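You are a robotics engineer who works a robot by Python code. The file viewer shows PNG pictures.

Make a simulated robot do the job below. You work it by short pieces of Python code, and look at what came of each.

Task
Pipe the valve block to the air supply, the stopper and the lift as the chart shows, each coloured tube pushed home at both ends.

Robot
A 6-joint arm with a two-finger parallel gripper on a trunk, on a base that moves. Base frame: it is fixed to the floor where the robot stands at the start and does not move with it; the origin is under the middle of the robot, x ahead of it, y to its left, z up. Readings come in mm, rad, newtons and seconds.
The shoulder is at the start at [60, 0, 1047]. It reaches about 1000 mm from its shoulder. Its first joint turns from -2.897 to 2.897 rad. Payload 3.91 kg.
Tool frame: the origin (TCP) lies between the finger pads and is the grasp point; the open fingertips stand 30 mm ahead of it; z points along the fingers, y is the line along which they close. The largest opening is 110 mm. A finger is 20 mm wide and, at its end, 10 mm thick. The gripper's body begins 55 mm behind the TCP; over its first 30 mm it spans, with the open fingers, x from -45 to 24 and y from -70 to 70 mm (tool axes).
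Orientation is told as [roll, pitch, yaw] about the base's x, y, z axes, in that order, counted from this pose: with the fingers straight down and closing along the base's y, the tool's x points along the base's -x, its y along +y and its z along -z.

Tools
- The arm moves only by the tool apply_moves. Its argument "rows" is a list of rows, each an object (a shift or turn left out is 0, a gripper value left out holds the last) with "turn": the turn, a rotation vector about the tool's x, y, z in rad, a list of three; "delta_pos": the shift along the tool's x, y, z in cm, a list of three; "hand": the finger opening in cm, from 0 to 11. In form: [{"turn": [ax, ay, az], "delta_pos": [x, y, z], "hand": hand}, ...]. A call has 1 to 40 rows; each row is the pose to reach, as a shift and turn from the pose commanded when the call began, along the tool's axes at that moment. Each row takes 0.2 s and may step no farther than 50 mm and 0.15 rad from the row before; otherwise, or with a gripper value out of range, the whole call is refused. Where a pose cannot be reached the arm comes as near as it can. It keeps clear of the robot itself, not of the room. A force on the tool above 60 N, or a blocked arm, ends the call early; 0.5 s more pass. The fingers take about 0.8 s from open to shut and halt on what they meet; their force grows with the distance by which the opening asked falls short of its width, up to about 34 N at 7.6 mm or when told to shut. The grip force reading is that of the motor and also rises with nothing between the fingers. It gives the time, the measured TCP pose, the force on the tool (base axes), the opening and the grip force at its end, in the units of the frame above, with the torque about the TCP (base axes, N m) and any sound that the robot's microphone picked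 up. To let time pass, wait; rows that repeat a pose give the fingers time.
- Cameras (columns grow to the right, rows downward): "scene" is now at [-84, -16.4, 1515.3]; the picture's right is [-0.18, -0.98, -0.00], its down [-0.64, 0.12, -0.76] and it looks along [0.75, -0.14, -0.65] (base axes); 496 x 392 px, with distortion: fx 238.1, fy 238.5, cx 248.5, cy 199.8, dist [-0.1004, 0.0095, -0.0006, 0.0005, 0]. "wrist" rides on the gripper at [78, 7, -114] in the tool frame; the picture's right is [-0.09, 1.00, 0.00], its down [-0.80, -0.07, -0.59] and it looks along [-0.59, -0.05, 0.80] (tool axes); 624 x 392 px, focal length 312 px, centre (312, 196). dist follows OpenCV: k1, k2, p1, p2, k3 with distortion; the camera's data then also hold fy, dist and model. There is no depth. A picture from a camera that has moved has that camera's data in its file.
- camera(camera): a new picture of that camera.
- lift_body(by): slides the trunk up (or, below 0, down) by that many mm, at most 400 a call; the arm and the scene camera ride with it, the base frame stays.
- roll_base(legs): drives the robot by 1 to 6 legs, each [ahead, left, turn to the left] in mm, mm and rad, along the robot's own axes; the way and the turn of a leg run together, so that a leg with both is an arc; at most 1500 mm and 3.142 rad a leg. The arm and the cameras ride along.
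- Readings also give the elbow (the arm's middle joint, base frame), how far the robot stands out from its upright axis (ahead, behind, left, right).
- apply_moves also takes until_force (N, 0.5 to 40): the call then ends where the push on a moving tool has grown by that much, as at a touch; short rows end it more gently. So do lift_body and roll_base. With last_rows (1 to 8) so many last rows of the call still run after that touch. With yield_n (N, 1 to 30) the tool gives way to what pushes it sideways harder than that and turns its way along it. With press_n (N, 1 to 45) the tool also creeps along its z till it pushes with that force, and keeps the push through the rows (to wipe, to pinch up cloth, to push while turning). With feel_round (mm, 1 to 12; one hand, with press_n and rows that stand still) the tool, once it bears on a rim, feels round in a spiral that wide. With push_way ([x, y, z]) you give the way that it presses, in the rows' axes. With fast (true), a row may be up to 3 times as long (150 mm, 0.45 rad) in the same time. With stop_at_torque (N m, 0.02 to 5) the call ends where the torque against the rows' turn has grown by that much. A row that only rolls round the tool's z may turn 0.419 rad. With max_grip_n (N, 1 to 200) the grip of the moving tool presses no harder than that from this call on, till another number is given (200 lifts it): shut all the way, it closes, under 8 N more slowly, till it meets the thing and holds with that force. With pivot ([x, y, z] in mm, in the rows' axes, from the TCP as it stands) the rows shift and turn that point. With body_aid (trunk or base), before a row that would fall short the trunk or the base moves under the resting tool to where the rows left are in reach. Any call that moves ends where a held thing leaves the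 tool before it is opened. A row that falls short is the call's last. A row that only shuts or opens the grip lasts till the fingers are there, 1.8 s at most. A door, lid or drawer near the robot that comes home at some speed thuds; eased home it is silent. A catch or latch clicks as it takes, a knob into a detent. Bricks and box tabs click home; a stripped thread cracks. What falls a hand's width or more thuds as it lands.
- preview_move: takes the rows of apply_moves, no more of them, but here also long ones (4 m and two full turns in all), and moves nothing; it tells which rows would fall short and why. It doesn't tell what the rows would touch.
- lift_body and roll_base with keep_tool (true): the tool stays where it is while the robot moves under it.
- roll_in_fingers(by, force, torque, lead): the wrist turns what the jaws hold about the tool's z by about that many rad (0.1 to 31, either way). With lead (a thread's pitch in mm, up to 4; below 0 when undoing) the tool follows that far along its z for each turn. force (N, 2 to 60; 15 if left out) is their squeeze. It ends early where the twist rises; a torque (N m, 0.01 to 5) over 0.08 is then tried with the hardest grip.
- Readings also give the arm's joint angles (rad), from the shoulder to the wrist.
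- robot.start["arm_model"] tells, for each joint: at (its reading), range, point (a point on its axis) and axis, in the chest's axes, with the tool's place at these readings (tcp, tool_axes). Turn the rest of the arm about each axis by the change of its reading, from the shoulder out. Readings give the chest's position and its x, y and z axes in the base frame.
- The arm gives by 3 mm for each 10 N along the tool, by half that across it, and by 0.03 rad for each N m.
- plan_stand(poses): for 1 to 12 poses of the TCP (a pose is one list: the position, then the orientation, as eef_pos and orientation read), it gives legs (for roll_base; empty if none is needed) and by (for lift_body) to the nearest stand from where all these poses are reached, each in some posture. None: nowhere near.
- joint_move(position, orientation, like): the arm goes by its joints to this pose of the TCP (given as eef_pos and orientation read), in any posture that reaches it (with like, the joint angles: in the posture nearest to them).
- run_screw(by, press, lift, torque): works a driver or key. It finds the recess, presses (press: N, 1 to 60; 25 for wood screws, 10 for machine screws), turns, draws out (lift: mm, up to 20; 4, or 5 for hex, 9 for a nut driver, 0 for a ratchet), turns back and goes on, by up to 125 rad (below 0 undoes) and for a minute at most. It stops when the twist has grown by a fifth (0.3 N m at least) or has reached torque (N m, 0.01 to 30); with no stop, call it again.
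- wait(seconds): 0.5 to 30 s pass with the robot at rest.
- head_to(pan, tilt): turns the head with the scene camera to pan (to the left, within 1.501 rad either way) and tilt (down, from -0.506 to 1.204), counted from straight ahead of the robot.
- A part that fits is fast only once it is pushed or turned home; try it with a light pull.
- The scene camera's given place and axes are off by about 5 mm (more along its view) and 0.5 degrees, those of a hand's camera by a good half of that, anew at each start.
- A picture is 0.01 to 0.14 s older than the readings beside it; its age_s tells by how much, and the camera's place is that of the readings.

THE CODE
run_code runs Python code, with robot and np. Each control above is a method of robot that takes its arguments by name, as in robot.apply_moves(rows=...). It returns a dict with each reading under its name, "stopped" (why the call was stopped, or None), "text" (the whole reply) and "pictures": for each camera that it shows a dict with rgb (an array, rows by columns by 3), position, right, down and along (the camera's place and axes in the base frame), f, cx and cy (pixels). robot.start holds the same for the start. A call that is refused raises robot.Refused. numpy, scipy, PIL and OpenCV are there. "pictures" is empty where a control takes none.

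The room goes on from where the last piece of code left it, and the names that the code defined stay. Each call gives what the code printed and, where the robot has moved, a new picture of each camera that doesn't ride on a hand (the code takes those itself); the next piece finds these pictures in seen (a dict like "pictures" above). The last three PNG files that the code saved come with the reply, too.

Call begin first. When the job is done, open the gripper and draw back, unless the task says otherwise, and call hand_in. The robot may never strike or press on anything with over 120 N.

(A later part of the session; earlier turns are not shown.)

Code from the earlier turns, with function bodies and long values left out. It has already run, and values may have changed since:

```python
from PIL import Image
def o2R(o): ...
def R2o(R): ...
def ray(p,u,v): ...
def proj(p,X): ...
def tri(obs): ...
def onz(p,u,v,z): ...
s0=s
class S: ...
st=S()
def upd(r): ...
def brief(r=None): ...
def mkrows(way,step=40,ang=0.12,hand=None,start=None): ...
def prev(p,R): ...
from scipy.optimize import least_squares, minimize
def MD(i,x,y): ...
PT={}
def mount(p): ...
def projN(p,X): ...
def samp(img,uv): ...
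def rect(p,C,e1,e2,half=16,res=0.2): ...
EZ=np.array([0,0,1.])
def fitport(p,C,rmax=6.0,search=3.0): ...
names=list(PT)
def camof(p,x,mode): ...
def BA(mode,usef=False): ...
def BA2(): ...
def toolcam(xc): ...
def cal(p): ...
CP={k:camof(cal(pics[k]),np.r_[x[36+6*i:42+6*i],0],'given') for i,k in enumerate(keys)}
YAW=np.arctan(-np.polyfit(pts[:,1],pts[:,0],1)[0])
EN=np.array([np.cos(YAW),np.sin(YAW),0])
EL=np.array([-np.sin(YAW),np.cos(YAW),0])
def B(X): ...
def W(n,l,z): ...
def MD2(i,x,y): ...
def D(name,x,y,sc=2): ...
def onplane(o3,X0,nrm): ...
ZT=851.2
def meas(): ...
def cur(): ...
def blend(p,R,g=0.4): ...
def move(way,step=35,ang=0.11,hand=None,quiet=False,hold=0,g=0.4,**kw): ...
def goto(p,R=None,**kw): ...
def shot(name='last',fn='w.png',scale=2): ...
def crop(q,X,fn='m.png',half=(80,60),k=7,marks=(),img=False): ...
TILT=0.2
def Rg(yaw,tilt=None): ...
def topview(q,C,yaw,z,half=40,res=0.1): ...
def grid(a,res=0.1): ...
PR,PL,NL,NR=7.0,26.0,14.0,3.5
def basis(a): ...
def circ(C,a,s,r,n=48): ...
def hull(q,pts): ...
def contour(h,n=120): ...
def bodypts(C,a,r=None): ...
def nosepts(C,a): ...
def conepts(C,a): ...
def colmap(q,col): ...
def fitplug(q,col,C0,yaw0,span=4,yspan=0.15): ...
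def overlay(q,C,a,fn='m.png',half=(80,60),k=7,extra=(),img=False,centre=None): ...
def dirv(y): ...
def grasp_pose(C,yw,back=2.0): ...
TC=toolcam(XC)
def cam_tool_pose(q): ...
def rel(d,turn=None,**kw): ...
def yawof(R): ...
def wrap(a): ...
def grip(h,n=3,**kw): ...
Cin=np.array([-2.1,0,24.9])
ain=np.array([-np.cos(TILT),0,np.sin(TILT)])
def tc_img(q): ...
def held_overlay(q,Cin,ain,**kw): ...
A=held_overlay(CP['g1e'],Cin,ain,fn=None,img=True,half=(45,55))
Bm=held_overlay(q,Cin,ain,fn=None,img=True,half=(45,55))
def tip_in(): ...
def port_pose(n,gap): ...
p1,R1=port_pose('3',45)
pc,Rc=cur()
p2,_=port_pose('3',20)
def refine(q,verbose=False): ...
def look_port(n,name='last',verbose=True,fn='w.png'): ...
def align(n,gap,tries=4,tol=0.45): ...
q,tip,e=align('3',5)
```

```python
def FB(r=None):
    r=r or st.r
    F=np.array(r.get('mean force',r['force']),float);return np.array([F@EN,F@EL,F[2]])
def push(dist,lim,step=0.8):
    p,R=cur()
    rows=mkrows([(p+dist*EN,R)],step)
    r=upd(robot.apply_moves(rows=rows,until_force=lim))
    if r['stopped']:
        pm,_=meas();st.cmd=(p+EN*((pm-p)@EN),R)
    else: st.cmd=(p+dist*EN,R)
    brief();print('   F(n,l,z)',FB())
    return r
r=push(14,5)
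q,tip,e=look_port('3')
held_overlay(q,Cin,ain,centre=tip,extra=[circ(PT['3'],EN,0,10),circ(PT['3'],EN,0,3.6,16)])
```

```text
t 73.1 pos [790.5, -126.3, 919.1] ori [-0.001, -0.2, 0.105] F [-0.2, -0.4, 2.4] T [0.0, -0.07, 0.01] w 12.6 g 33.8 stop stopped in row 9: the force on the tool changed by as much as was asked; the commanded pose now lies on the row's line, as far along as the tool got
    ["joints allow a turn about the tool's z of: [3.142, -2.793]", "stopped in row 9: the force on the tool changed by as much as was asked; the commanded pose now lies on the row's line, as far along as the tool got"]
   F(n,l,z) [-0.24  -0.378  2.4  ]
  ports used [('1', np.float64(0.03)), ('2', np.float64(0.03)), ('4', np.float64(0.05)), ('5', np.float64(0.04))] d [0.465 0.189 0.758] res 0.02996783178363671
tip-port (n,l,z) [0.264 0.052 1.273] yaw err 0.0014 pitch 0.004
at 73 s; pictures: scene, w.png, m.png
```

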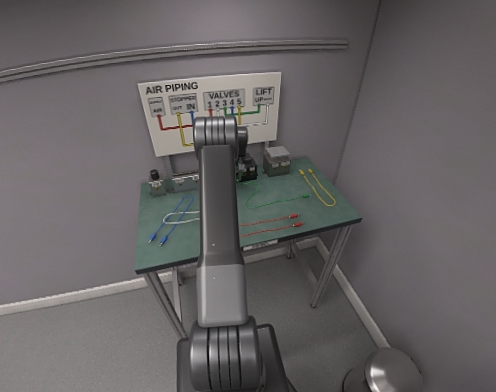

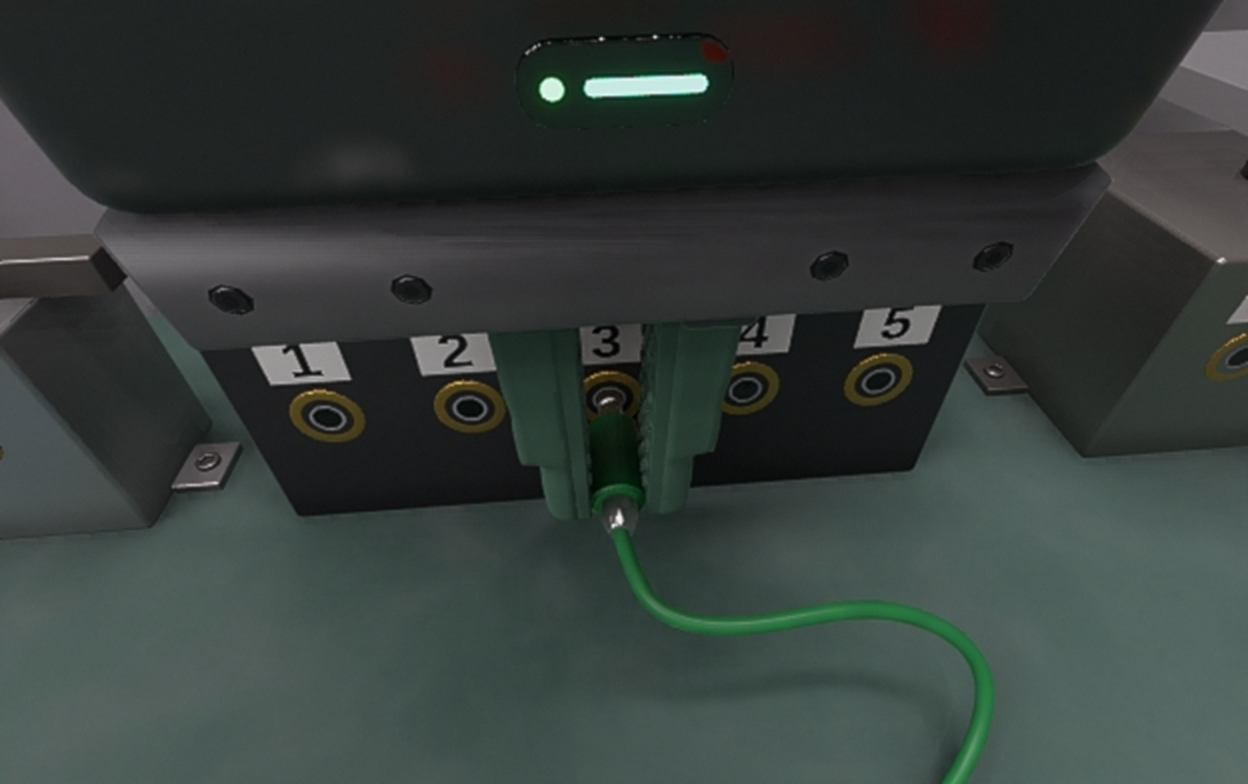

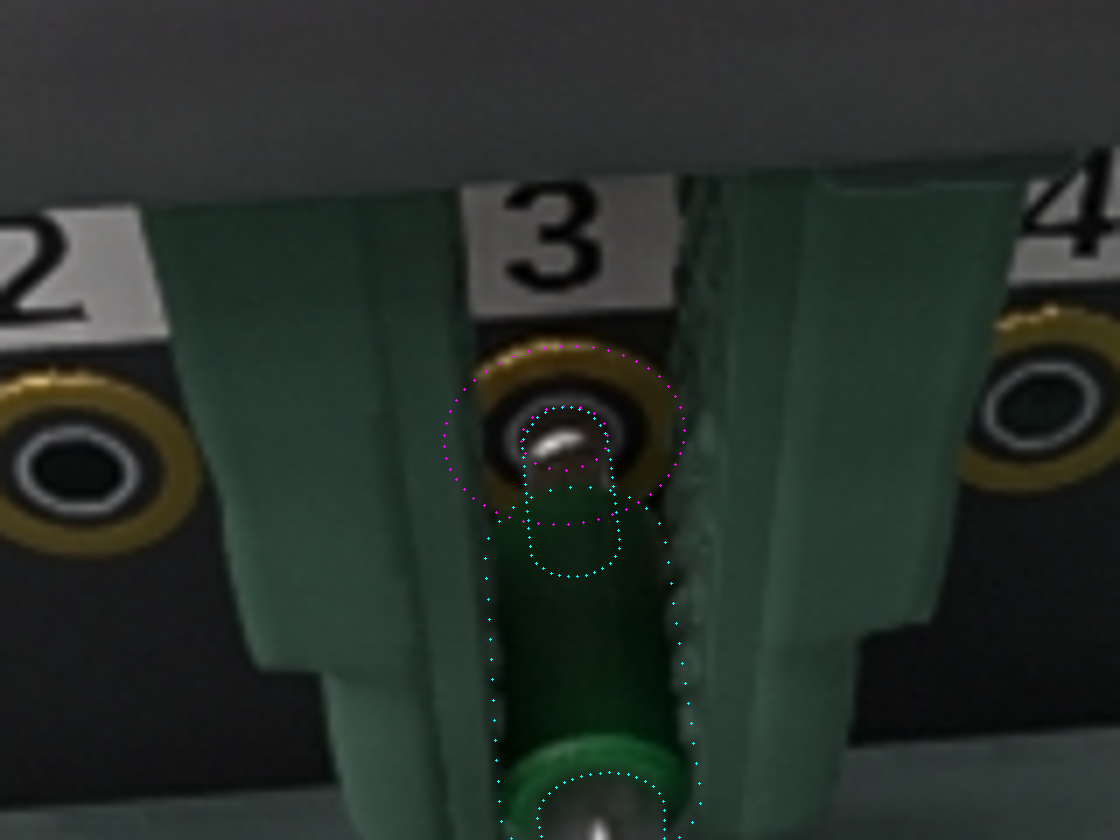

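```python
r=upd(robot.wait(seconds=0.5));print(FB(),r['wrist_torque'])
rel([0,0,1.0],hold=3);print(FB())
r=push(8,6,step=0.6)
r=upd(robot.wait(seconds=0.5));print(FB(),r['wrist_torque'])
q,tip,e=look_port('3')
held_overlay(q,Cin,ain,centre=tip,extra=[circ(PT['3'],EN,0,10),circ(PT['3'],EN,0,3.6,16)])
```

```text
[0.193 0.211 2.13 ] [-0.02, -0.05, 0.01]
t 74.4 pos [790.5, -126.3, 919.1] ori [-0.001, -0.2, 0.105] F [-0.2, -0.2, 2.6] T [0.02, -0.1, 0.0] w 12.6 g 34.1 stop None
    ['mean force: [0.16, 0.0, 2.27]', "joints allow a turn about the tool's z of: [3.142, -2.793]"]
[ 0.159 -0.016  2.27 ]
t 77.4 pos [797.3, -127.5, 919.4] ori [-0.001, -0.193, 0.101] F [-6.4, -1.6, 0.5] T [-0.02, 0.13, 0.0] w 12.6 g 34.6 stop None
    ["joints allow a turn about the tool's z of: [3.142, -2.793]"]
   F(n,l,z) [-6.53 -0.94  0.5 ]
[-6.069 -0.173  0.15 ] [-0.01, 0.12, -0.01]
  ports used [('1', np.float64(0.04)), ('2', np.float64(0.03)), ('4', np.float64(0.04)), ('5', np.float64(0.04))] d [ 0.331  0.42  -0.639] res 0.03914655164720671
tip-port (n,l,z) [6.128 0.019 1.362] yaw err 0.0005 pitch -0.0059
at 78 s; pictures: scene, w.png, m.png
```

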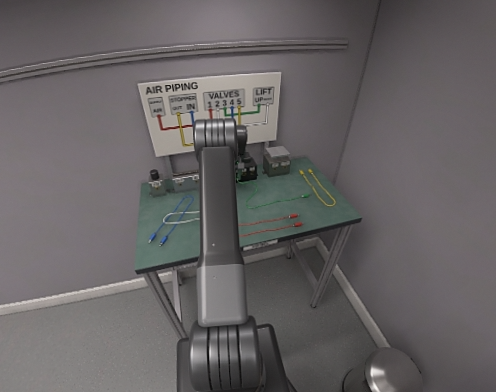

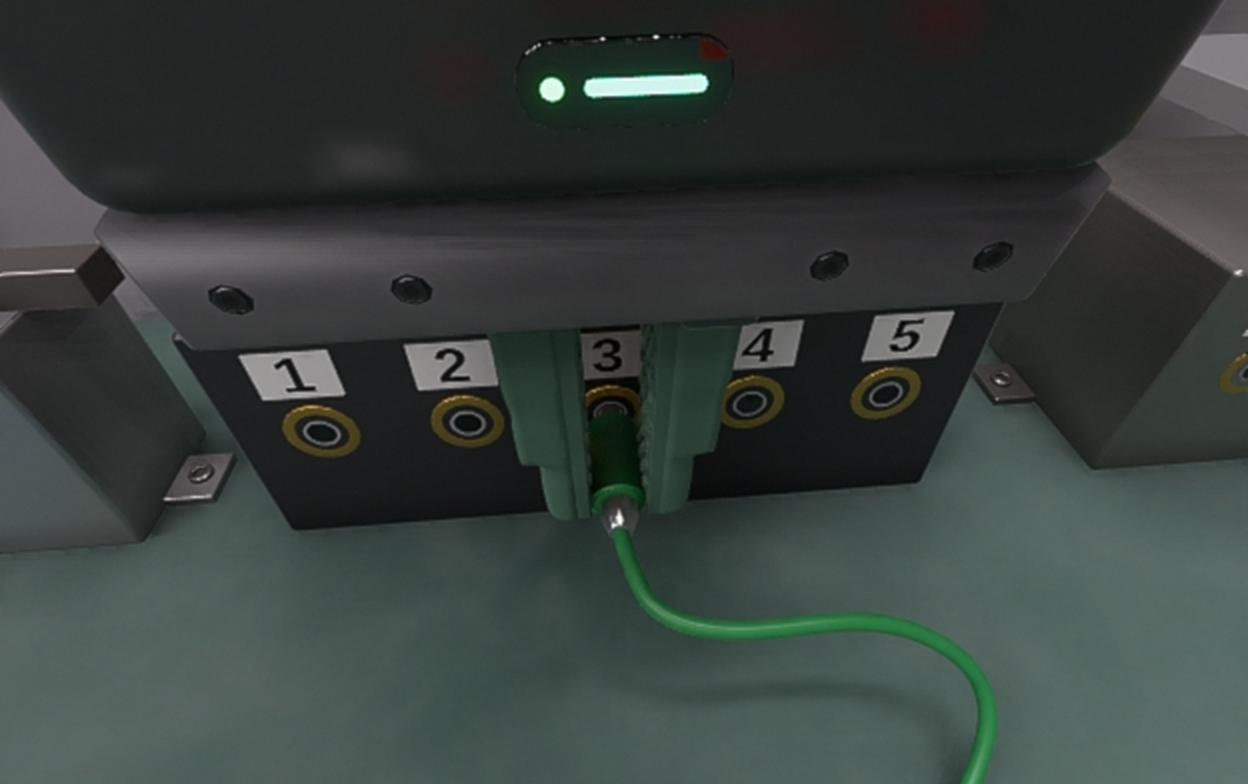

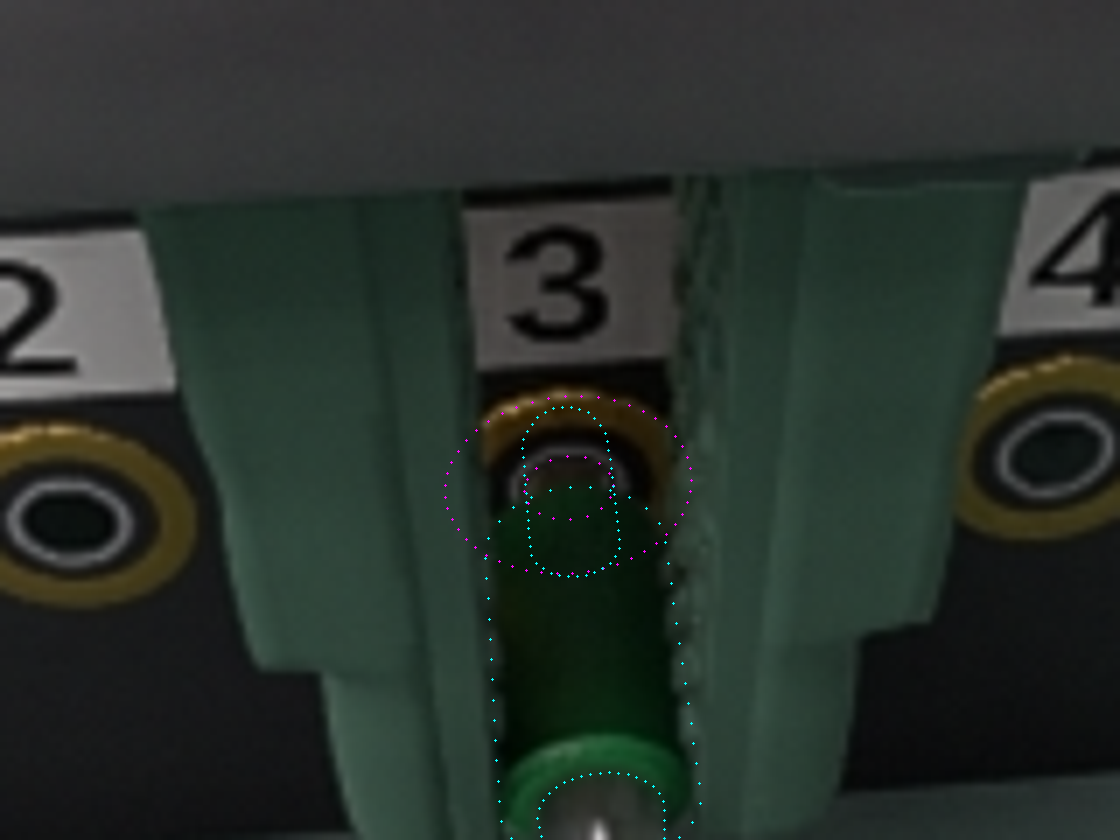

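```python
def sounds(r): 
    return [l for l in r['text'].split('\n') if not l.startswith(('clock','eef_pos','orientation','force:','mean force','wrist_torque','width','grip_force','joint','elbow','trunk travel','robot x','stands out','chest','head pan'))]
def steps(n,k,d=1.2,fmax=24,sign=1):
    for i in range(k):
        p,R=cur();r=upd(robot.apply_moves(rows=mkrows([(p+sign*d*EN,R)],2)*3));st.cmd=(p+sign*d*EN,R)
        q=refine(shot(fn=None));T,Rr=cam_tool_pose(q);e=B(T+Rr@tip_in())-B(PT[n]);F=FB()
        print(e,'F',F,r['width'],sounds(r))
        if abs(F[0])>fmax or np.hypot(F[1],F[2])>10: break
steps('3',12)
q,tip,e=look_port('3')
held_overlay(q,Cin,ain,centre=tip,extra=[circ(PT['3'],EN,0,10),circ(PT['3'],EN,0,3.6,16)])
```

```text
[ 6.895 -0.027  1.386] F [-7.81   0.106  1.46 ] 12.6 []
[7.776 0.007 1.353] F [-10.501  -0.946   1.52 ] 12.6 []
[9.767 0.012 1.414] F [-9.869 -0.468  1.44 ] 12.6 []
[10.666  0.002  1.438] F [-8.422 -1.159  1.49 ] 12.6 ['heard: snap']
[11.826 -0.017  1.448] F [-8.847  0.182  1.41 ] 12.6 []
[12.053 -0.025  1.454] F [-12.225  -0.408   1.09 ] 12.6 []
[12.11  -0.011  1.405] F [-15.813  -0.111   1.13 ] 12.6 []
[12.12  -0.02   1.382] F [-16.51    0.151   1.5  ] 12.6 []
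[12.138 -0.026  1.414] F [-17.765   0.762   1.26 ] 12.6 []
[12.171 -0.036  1.387] F [-22.536   0.899   4.11 ] 12.6 []
[12.318 -0.08   1.284] F [-26.236   1.478   3.58 ] 12.6 []
  ports used [('1', np.float64(0.04)), ('2', np.float64(0.03)), ('4', np.float64(0.04)), ('5', np.float64(0.04))] d [0.13  0.66  0.041] res 0.03733546227945794
tip-port (n,l,z) [12.32  -0.082  1.285] yaw err 0.0012 pitch -0.0302
at 86 s; pictures: scene, w.png, m.png
```

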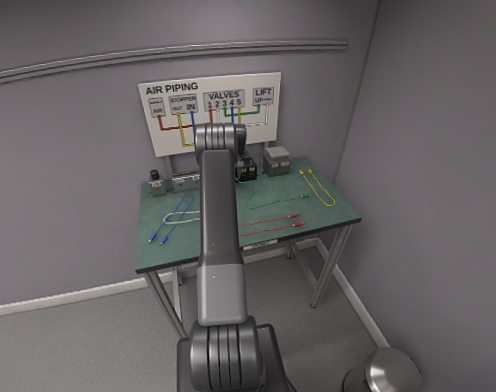

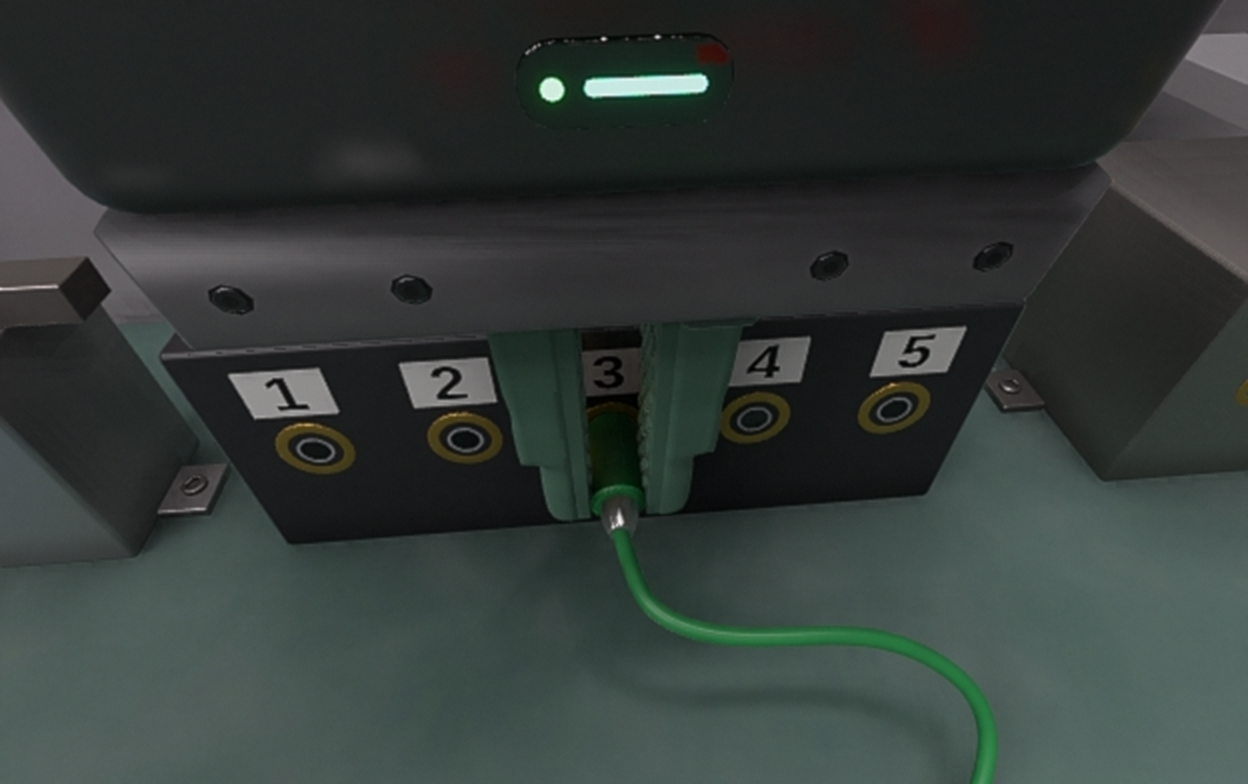

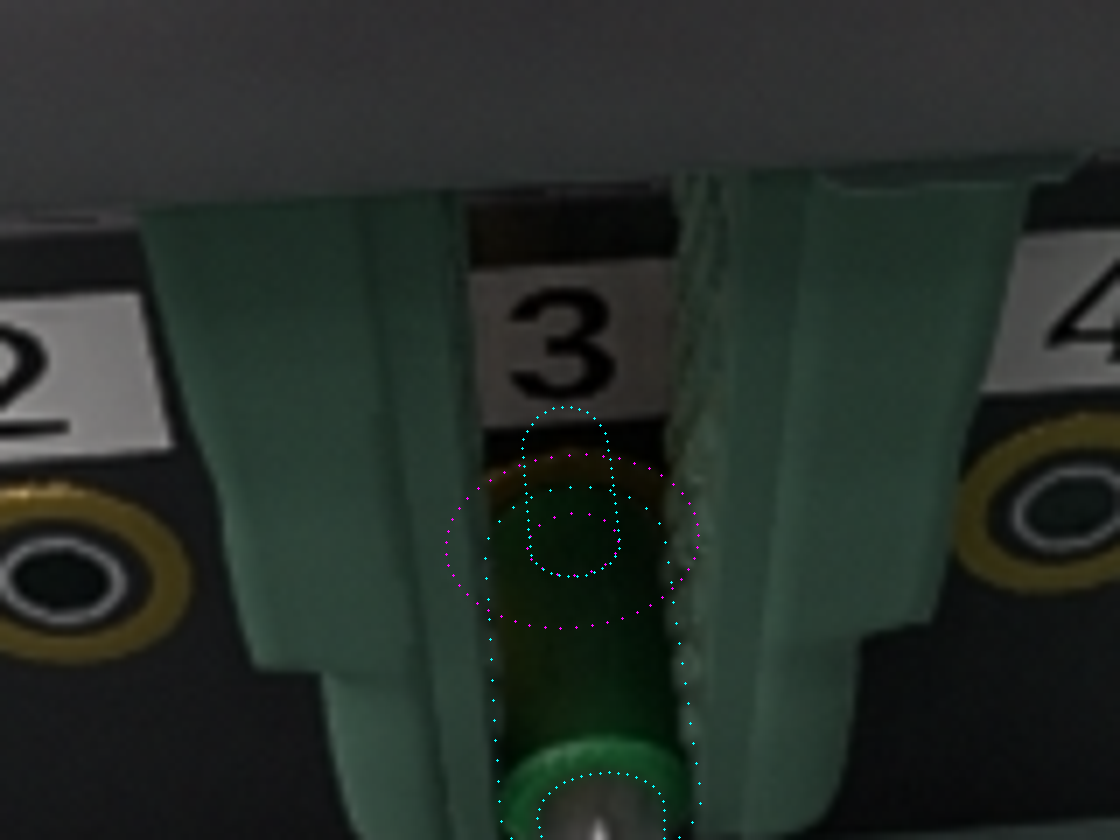

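```python
rel(-4.5*EN,step=2,hold=2,quiet=True);print(FB())
def pulltest(n,fp=6,d=1.0,k=8):
    for i in range(k):
        p,R=cur();r=upd(robot.apply_moves(rows=mkrows([(p-d*EN,R)],2)*3));st.cmd=(p-d*EN,R)
        q=refine(shot(fn=None));T,Rr=cam_tool_pose(q);e=B(T+Rr@tip_in())-B(PT[n]);F=FB()
        print(' pull',e,'F',F,sounds(r))
        if F[0]>fp: break
pulltest('3')
```

```text
[-15.862   0.296   1.3  ]
 pull [12.426 -0.062  1.374] F [-12.534   0.408   1.24 ] []
 pull [12.403 -0.061  1.378] F [-8.899  0.267  0.93 ] []
 pull [12.386 -0.07   1.341] F [-6.084 -0.513  1.24 ] []
 pull [12.33  -0.065  1.409] F [-3.533 -1.619  0.59 ] []
 pull [12.29  -0.043  1.42 ] F [-1.498 -0.49   0.17 ] []
 pull [12.255 -0.039  1.418] F [ 2.995 -0.296 -0.61 ] []
 pull [12.21  -0.061  1.424] F [ 6.138 -1.312 -1.26 ] []
at 92 s; pictures: scene
```

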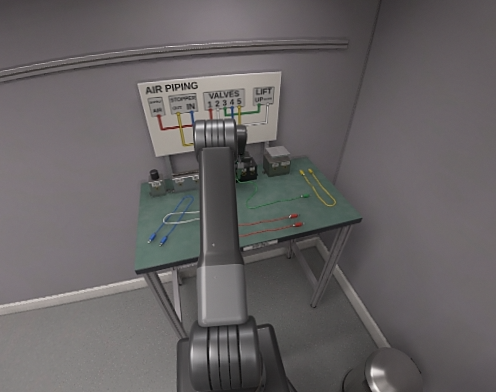

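```python
rel(3.0*EN,step=2,hold=2,quiet=True);print(FB())
r=upd(robot.apply_moves(rows=[{'hand':h} for h in (0.6,1.0,1.4,1.8,2.2,2.6,2.6,2.6)]));brief()
st.cmd=meas()
q=refine(shot('g1h',fn=None))
pc,Rc=cur()
move([(pc+[0,0,20]-3*EN,None),(pc+[0,0,50]-30*EN,None)],step=10,hold=1)
q2=refine(shot('g1i'))
def seated(n): return PT[n]-PL/2*EN
A=overlay(q,seated('3'),EN,fn=None,img=True,half=(45,55));Bm=overlay(q2,seated('3'),EN,fn=None,img=True,half=(45,55))
Image.fromarray(np.hstack([A,Bm])).save('m.png')
goto([660,-330,1010],Rg(-0.6),hand=3.4,hold=2)
q=shot('g2a',fn='w2.png')
```

```text
[-2.07  -1.075  0.33 ]
t 95.1 pos [803.6, -125.1, 920.2] ori [-0.003, -0.2, 0.101] F [0.6, -0.5, 0.4] T [-0.03, 0.01, 0.03] w 25.6 g 0.0 stop None
    ['mean force: [-1.06, -0.46, 0.22]', "joints allow a turn about the tool's z of: [3.142, -2.793]"]
t 97.1 pos [774.9, -127.5, 969.2] ori [-0.003, -0.2, 0.101] F [-0.3, 0.4, 0.2] T [0.0, 0.01, 0.0] w 25.6 g 0.0 stop None
    ["joints allow a turn about the tool's z of: [3.142, -2.793]"]
t 99.1 pos [660.2, -331.7, 1008.4] ori [0.005, -0.196, -0.602] F [0.1, 0.6, -0.8] T [-0.01, 0.0, -0.03] w 34.4 g 0.1 stop None
    ['mean force: [-0.33, -0.14, 0.13]', "joints allow a turn about the tool's z of: [2.793, -3.142]"]
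at 99 s; pictures: scene, w.png, m.png, w2.png
```

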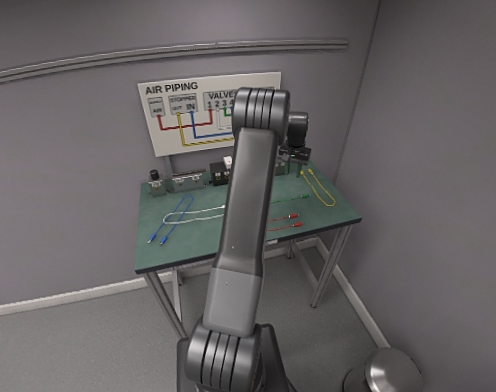

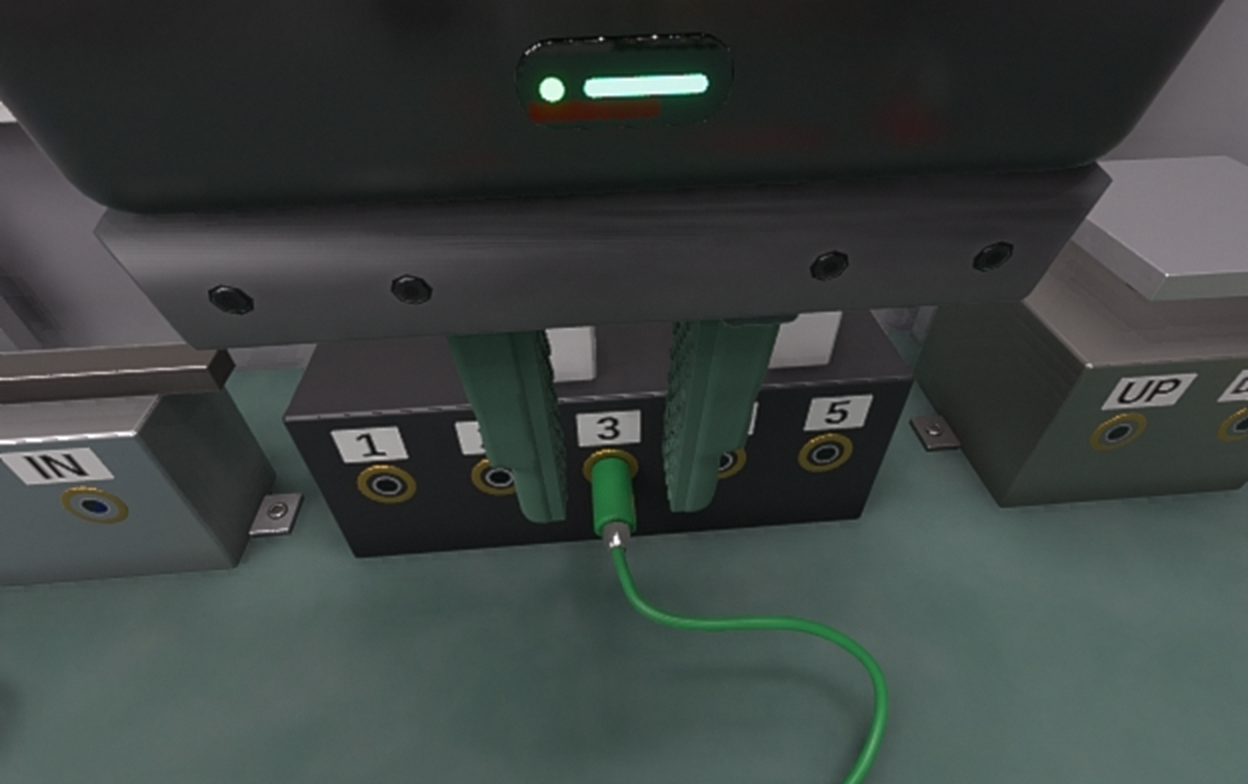

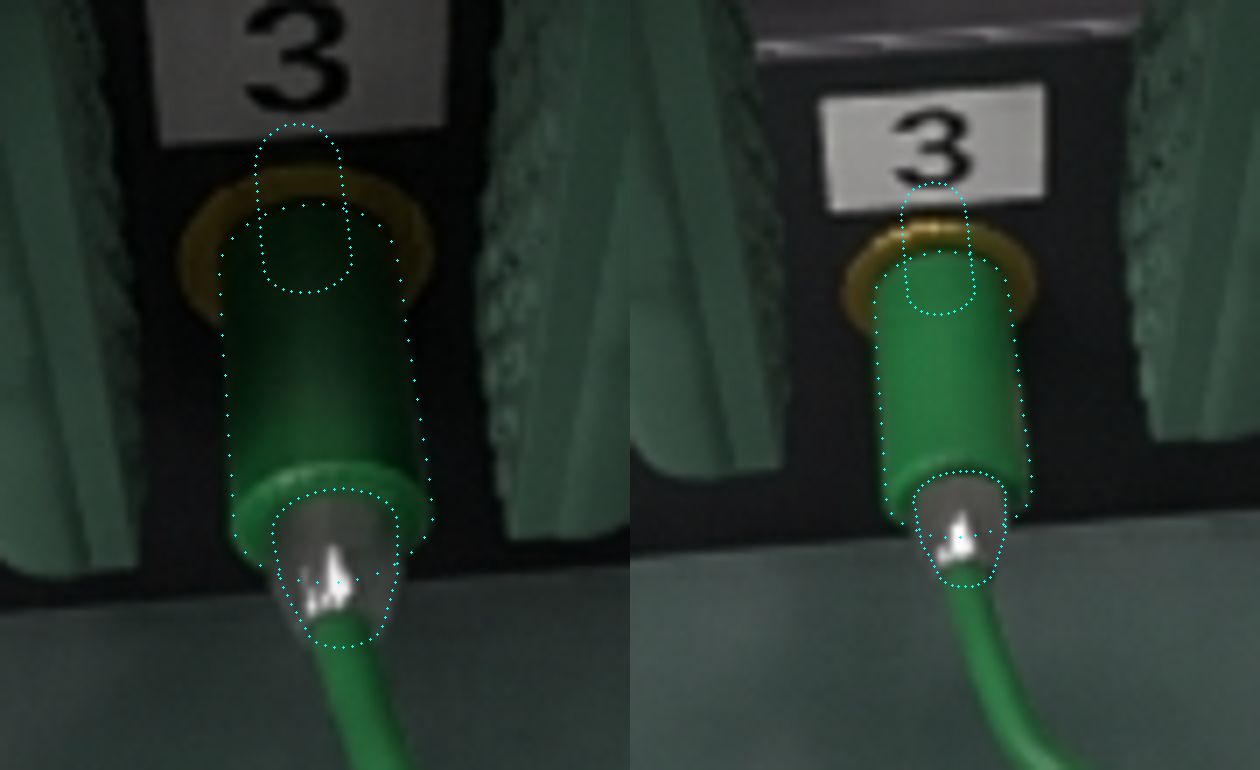

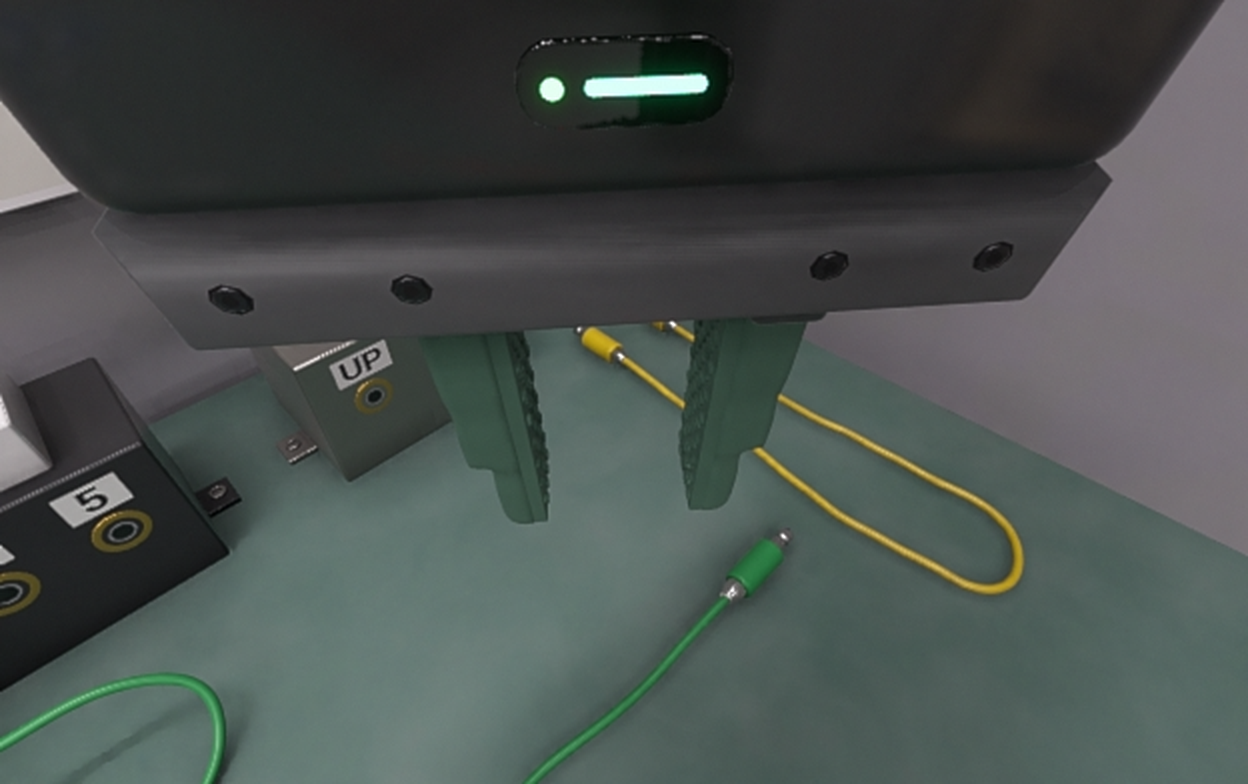

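```python
def hover(col,C,yw,via=None,name='hov',hand=3.4):
    pg,R=grasp_pose(C,yw)
    way=(via or [])+[(pg+[0,0,32],R)]
    move(way,hand=hand,hold=2,quiet=True)
    q=shot(name);C,yw,sc=fitplug(q,col,C,yw,span=4);print('hover fit',C,round(yw,3),round(sc,3),st.r['joint angles'])
    overlay(q,C,dirv(yw))
    return C,yw
def pick(col,C,yw,hand=3.4):
    global Cin,ain
    pg,R=grasp_pose(C,yw)
    goto(pg+[0,0,4],R,hand=hand,hold=2,step=10,quiet=True)
    r=goto(pg+[0,0,-5],R,step=0.6,until_force=2.5,quiet=True)
    assert r['stopped'] and abs(r['eef_pos'][2]-882)<2.5,'no touch at the expected height'
    rel([0,0,1.2],quiet=True,hold=1)
    for i in range(3):
        q=shot(fn=None);C,yw2,sc=fitplug(q,col,C,yw,span=2,yspan=0.03);T,Rr=cam_tool_pose(q)
        pg,_=grasp_pose(C,yw);d=pg-T;loc=Rr.T@(C-T);print('  in tool',loc,'yaw',round(yw2,3),round(yawof(Rr),3),'Tz',round(T[2],1),st.r['eef_pos'][2])
        if abs(loc[1])<1.2 and abs(loc[0]+2.2)<1.3 or i==2: break
        rel([0.75*d[0],0.75*d[1],0],hold=2,quiet=True)
    r=upd(robot.apply_moves(rows=[{'hand':h} for h in (3.0,2.5,2.0,1.6,1.2,0.8,0.4,0,0,0) if h<hand]));brief()
    rel([0,0,25],step=8,hold=2)
    Cin=np.array([loc[0],0,loc[2]]);ain=np.array([-np.cos(TILT),0,np.sin(TILT)])
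    # slide along the line of sight to the depth found at the first port
    v=Cin-TC['position'];v[1]=0;Cin=Cin+v*(26.4-Cin[2])/v[2]
    print('Cin',Cin)
    q=shot('held');held_overlay(q,Cin,ain)
C0=onz(*D('g2a',757,566),ZT+PR);C,yw,sc=fitplug(CP['g2a'],'g',C0,-1.47);print(C,yw,sc)
C,yw=hover('g',C,yw)
Image.open('m.png').save('m2.png')
pick('g',C,yw)
```

```text
[ 666.443 -409.731  858.2  ] -1.459757974941311 0.31679052209724984
hover fit [ 667.698 -409.819  858.2  ] -1.464 0.24 [0.45, 1.14, 0.0, 0.766, -0.19, 1.136, 1.084]
t 105.4 pos [666.6, -403.6, 881.3] ori [-0.004, -0.201, -1.459] F [-0.2, -0.1, 0.8] T [0.03, 0.02, 0.04] w 34.2 g 0.1 stop stopped in row 13: the force on the tool changed by as much as was asked; the commanded pose now lies on the row's line, as far along as the tool got
    ["joints allow a turn about the tool's z of: [1.92, -4.014]", "stopped in row 13: the force on the tool changed by as much as was asked; the commanded pose now lies on the row's line, as far along as the tool got"]
  in tool [-1.543 -1.84  25.448] yaw -1.497 -1.461 Tz 882.8 882.1
  in tool [-2.422 -0.423 25.682] yaw -1.497 -1.458 Tz 882.9 882.7
t 109.5 pos [666.3, -403.1, 882.8] ori [0.005, -0.195, -1.461] F [-0.1, 0.0, 0.5] T [-0.01, 0.03, 0.02] w 12.1 g 33.8 stop None
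    ['mean force: [-0.26, 0.03, 0.15]', "joints allow a turn about the tool's z of: [1.92, -4.014]"]
t 110.8 pos [666.3, -404.3, 906.6] ori [0.005, -0.197, -1.461] F [-0.1, -0.2, -0.5] T [0.0, 0.03, 0.0] w 12.1 g 33.9 stop None
    ['mean force: [-0.1, 0.16, 0.08]', "joints allow a turn about the tool's z of: [1.92, -4.014]"]
Cin [-2.832  0.    26.4  ]
at 111 s; pictures: scene, m2.png, w.png, m.png
```

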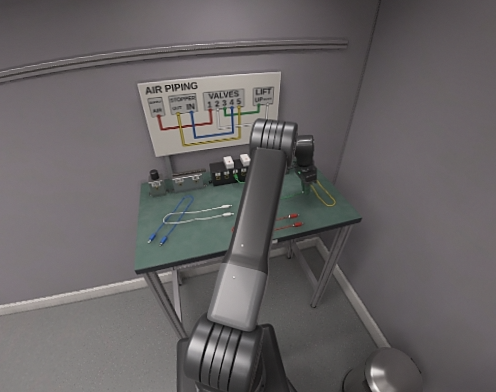

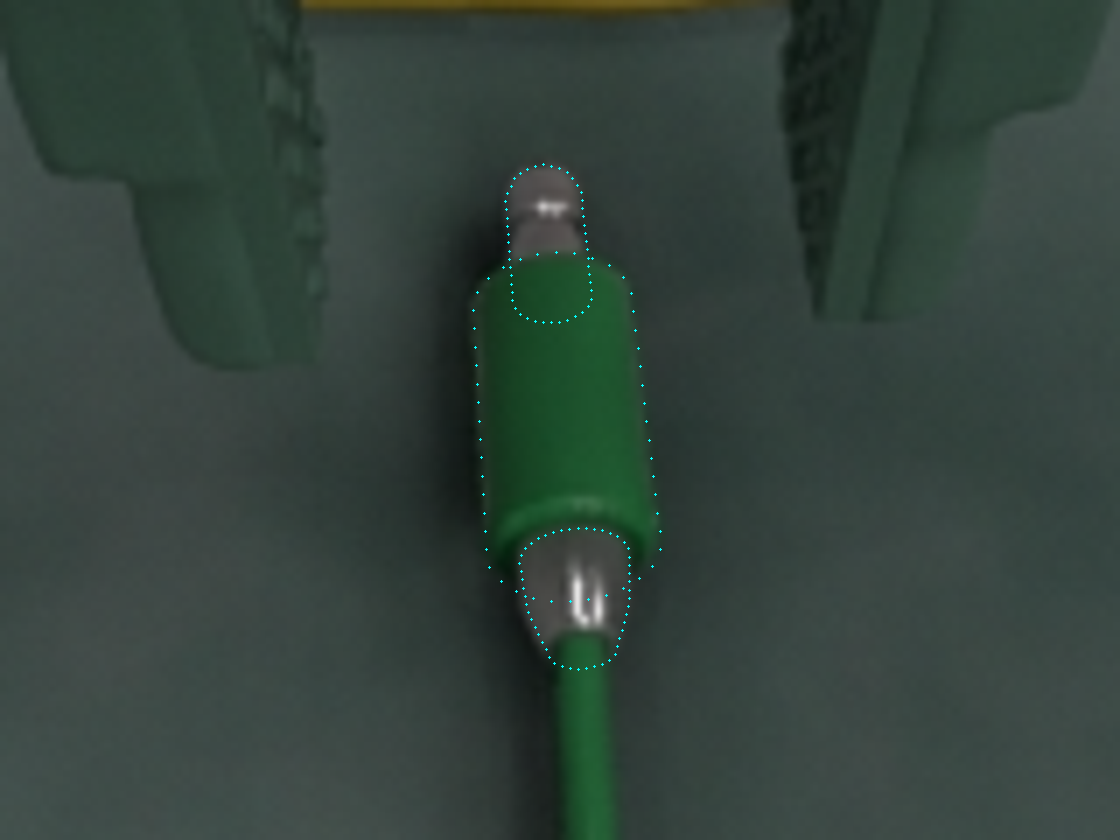

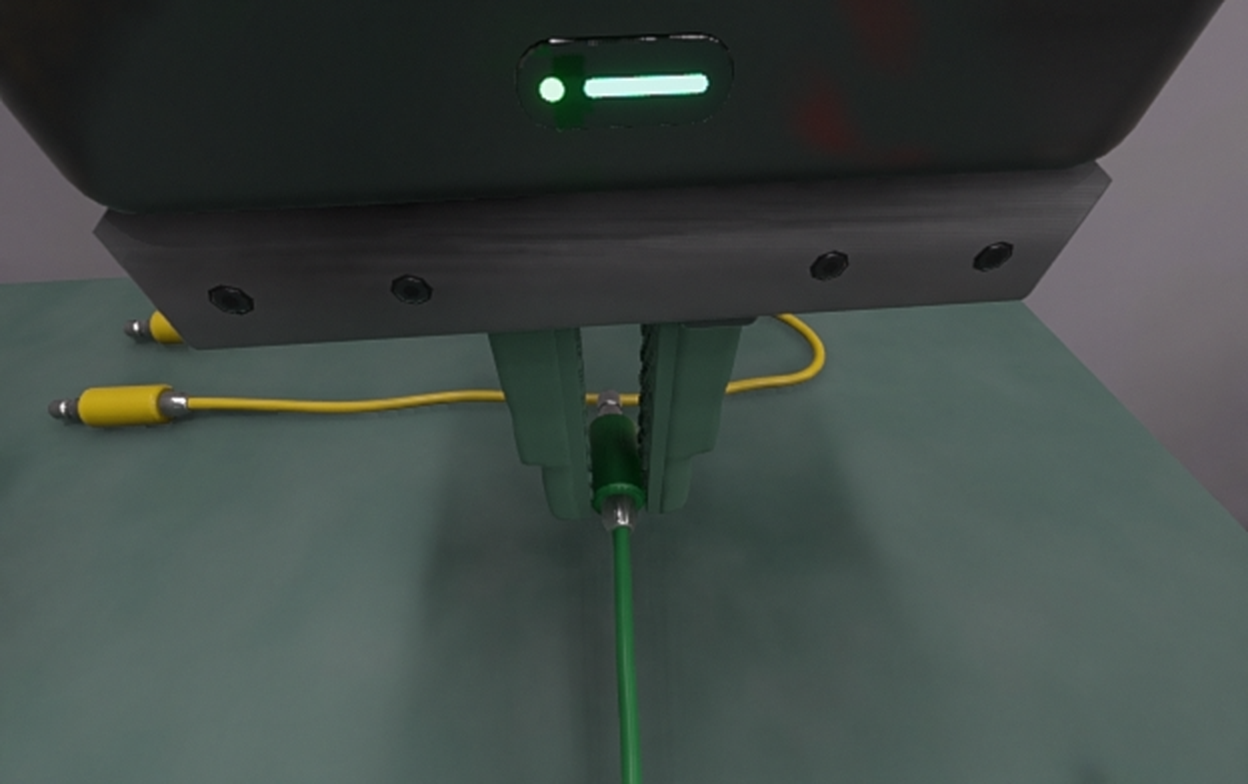

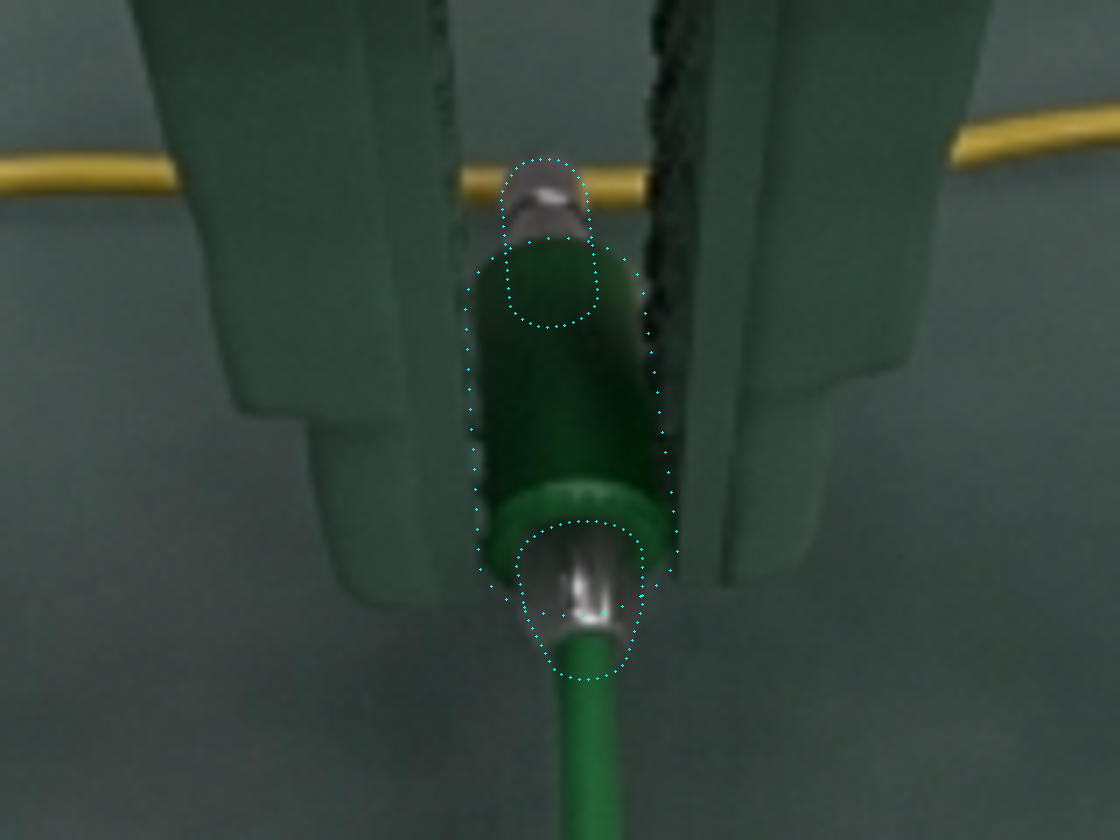

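```python
p1,R1=port_pose('UP',-15);prev(p1,R1)
p1,R1=port_pose('DOWN',-15);prev(p1,R1)
py,Ry=grasp_pose(np.array([847,-504,858.]),0.05);prev(py,Ry)
for z in (250,400,600): print('bin lid if z',z,onz(s0,393,373,z),onz(s0,365,375,z))
print(st.r['stands out'],st.r['robot x, y, heading'])
poses=[list(py)+list(R2o(Ry)),list(p1)+list(R2o(R1)),list(port_pose('AIR',-15)[0])+list(R2o(R1))]
print(robot.plan_stand(poses=poses)['text'])
```

```text
would fall short: row 4 (row 4: joint 3 at its end (1 is at the shoulder); short by 5.0 mm and 0.035 rad; the last pose is in reach with the trunk moved by 50.0 mm; with body_aid the robot looks for a place from which the rows are in reach)
would fall short: row 4 (row 4: joint 3 at its end (1 is at the shoulder); short by 33.0 mm and 0.297 rad; no clear posture reaches the last pose from here; it does with the base 100.0 mm ahead and 0.0 to the left; it does with the tool turned by [-0.332, -0.401, -0.07] rad about the base axes; with body_aid the robot looks for a place from which the rows are in reach)
would fall short: row 3, 4 (row 3: joint 3 at its end (1 is at the shoulder); short by 47.0 mm and 0.332 rad; no clear posture reaches the last pose from here; it does with the base 141.0 mm ahead and -141.0 to the left; with body_aid the robot looks for a place from which the rows are in reach)
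bin lid if z 250 [  35.323 -723.296  250.   ] [  62.412 -587.96   250.   ]
bin lid if z 400 [  21.178 -639.494  400.   ] [  45.055 -520.202  400.   ]
bin lid if z 600 [   2.317 -527.758  600.   ] [  21.912 -429.858  600.   ]
[736.0, 280.0, 280.0, 438.0] [-2.6, 0.4, -0.007]
legs: [[225.0, -150.0, 0.0]]
by: 0.0
at 111 s; pictures: scene
```

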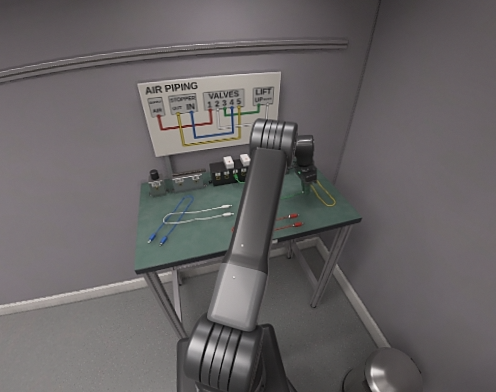

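```python
pc,Rc=cur()
move([(pc+[0,0,30],None),([700,-340,950],Rg(-0.5))],step=25)
r=upd(robot.roll_base(legs=[[120,-80,0]],keep_tool=True));print(r['text'])
r=upd(robot.wait(seconds=1));st.cmd=meas()
p1,R1=port_pose('UP',70)
goto(p1+[0,0,40],R1,step=25,hold=2)
q=shot('m1')
for n in names:
    uv=projN(q,PT[n])
    if 12<uv[0]<612 and 12<uv[1]<380:
        uv,f,a=fitport(q,PT[n],search=6);print(n,round(f,3),a)
```

```text
t 113.4 pos [701.4, -339.4, 950.0] ori [0.007, -0.2, -0.508] F [0.6, -0.2, -0.4] T [0.0, 0.0, -0.02] w 12.1 g 33.9 stop None
    ["joints allow a turn about the tool's z of: [2.793, -3.142]"]
clock: 116.9
eef_pos: [699.4, -340.6, 951.0]
orientation: [0.007, -0.202, -0.51]
force: [0.4, -0.5, -1.1]
wrist_torque: [-0.05, 0.01, 0.0]
width: 12.1
grip_force: 34.4
joint angles: [0.34, 0.768, 0.0, 1.391, -0.04, 0.782, 0.194]
elbow: [427.9, -167.4, 1389.7]
trunk travel left (down, up): [-462.0, 78.0]
robot x, y, heading: [118.6, -78.0, -0.002]
stands out: [619.0, 280.0, 280.0, 315.0]
chest position: [119.5, -80.8, 1047.0]
chest axes: [[1.0, 0.0, -0.0013], [0.0, 1.0, 0.0007], [0.0013, -0.0007, 1.0]]
head pan, tilt: [-0.18, 0.702]
t 119.8 pos [742.2, -327.0, 957.8] ori [0.001, -0.2, 0.104] F [0.7, -0.6, -0.2] T [0.04, -0.01, -0.04] w 12.2 g 34.0 stop None
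    ['mean force: [-0.35, 0.02, 0.16]', "joints allow a turn about the tool's z of: [3.491, -2.443]"]
3 0.785 [-0.017  6.076]
4 0.047 [ 0.835 -0.93 ]
5 0.051 [ 0.75  -0.884]
UP 0.021 [ 0.694 -0.882]
DOWN 0.818 [-0.231  3.618]
at 120 s; pictures: scene, w.png
```

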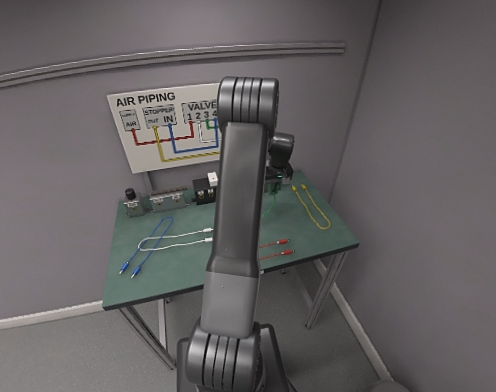

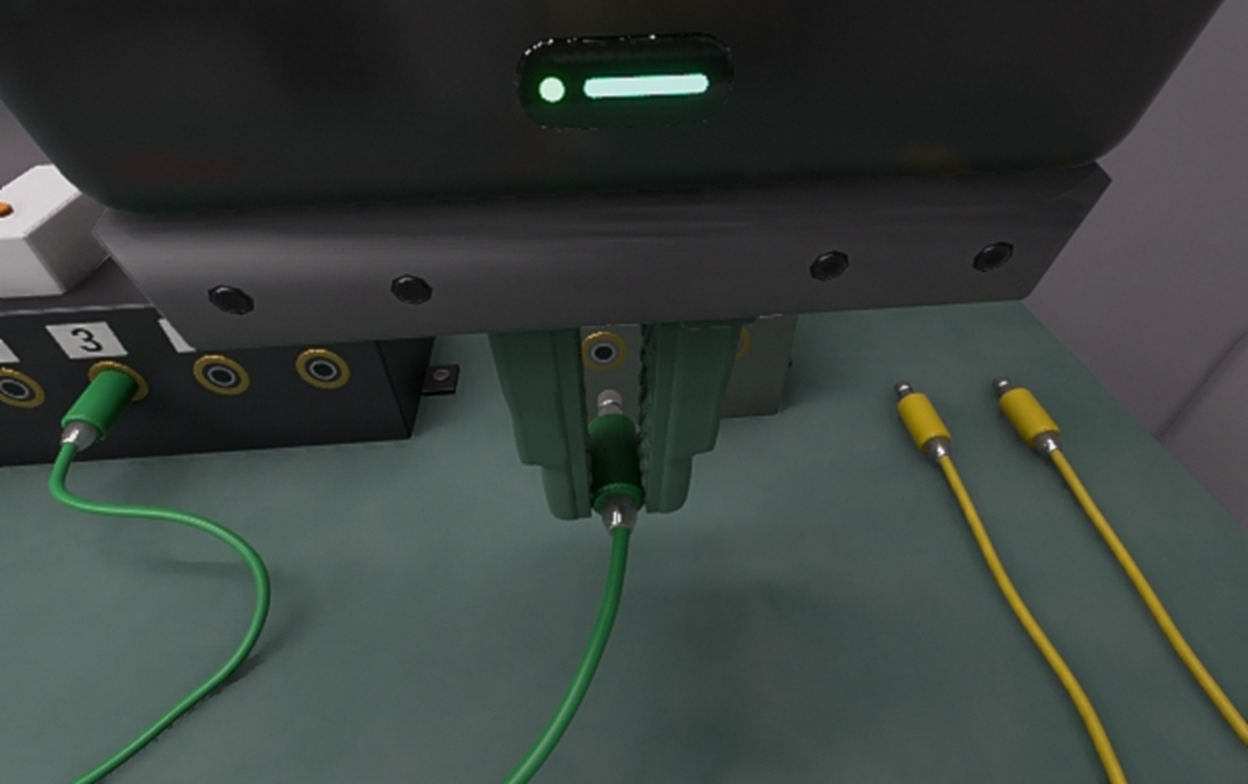

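```python
def refine(q,verbose=False):
    ob=[]
    for n in names:
        if n in done or (PT[n]-q['position'])@q['along']<30: continue
        uv=projN(q,PT[n])
        if not(12<uv[0]<612 and 12<uv[1]<380): continue
        uv,f,a=fitport(q,PT[n],search=2)
        if f<0.09 and np.abs(a).max()<3.5: ob.append((n,uv,f))
    def res(d):
        c=camof(q,np.r_[d,0],'given')
        return np.concatenate([d[:3]/0.7,d[3:]/0.002]+[(projN(c,PT[n])-uv)/0.12 for n,uv,f in ob])
    s=least_squares(res,np.zeros(6),loss='soft_l1',f_scale=2,x_scale=[1,1,1,.002,.002,.002])
    c=camof(q,np.r_[s.x,0],'given');c['used']=[o[0] for o in ob]
    return c
done={'3'}
def look_port(n,name='last',verbose=True,fn='w.png'):
    q=refine(shot(name,fn=fn));T,R=cam_tool_pose(q)
    tip=T+R@tip_in();e=B(tip)-B(PT[n])
    print('tip-port (n,l,z)',e,'yaw err',round(wrap(yawof(R)-YAW),4),'pitch',round((R@ain)[2],4),q['used'])
    return q,tip,e
p2,R1=port_pose('UP',20)
goto(p2,R1,step=12,hold=2)
q,tip,e=align('UP',8)
```

```text
t 121.4 pos [788.4, -321.5, 918.1] ori [-0.002, -0.203, 0.103] F [-0.1, 0.3, 0.0] T [-0.02, 0.0, 0.01] w 12.1 g 33.9 stop None
    ['mean force: [0.15, 0.07, -0.36]', "joints allow a turn about the tool's z of: [3.316, -2.443]"]
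tip-port (n,l,z) [-20.375   0.922  -0.724] yaw err 0.0015 pitch 0.0051 ['4', '5', 'UP', 'DOWN']
tip-port (n,l,z) [-8.014 -1.59   0.1  ] yaw err 0.0003 pitch 0.0036 ['4', '5', 'UP', 'DOWN']
tip-port (n,l,z) [-7.755 -0.644 -0.012] yaw err 0.0001 pitch 0.0034 ['4', '5', 'UP', 'DOWN']
tip-port (n,l,z) [-7.529  0.003 -0.118] yaw err 0.0003 pitch 0.0034 ['4', '5', 'UP', 'DOWN']
at 124 s; pictures: scene, w.png, m.png
```

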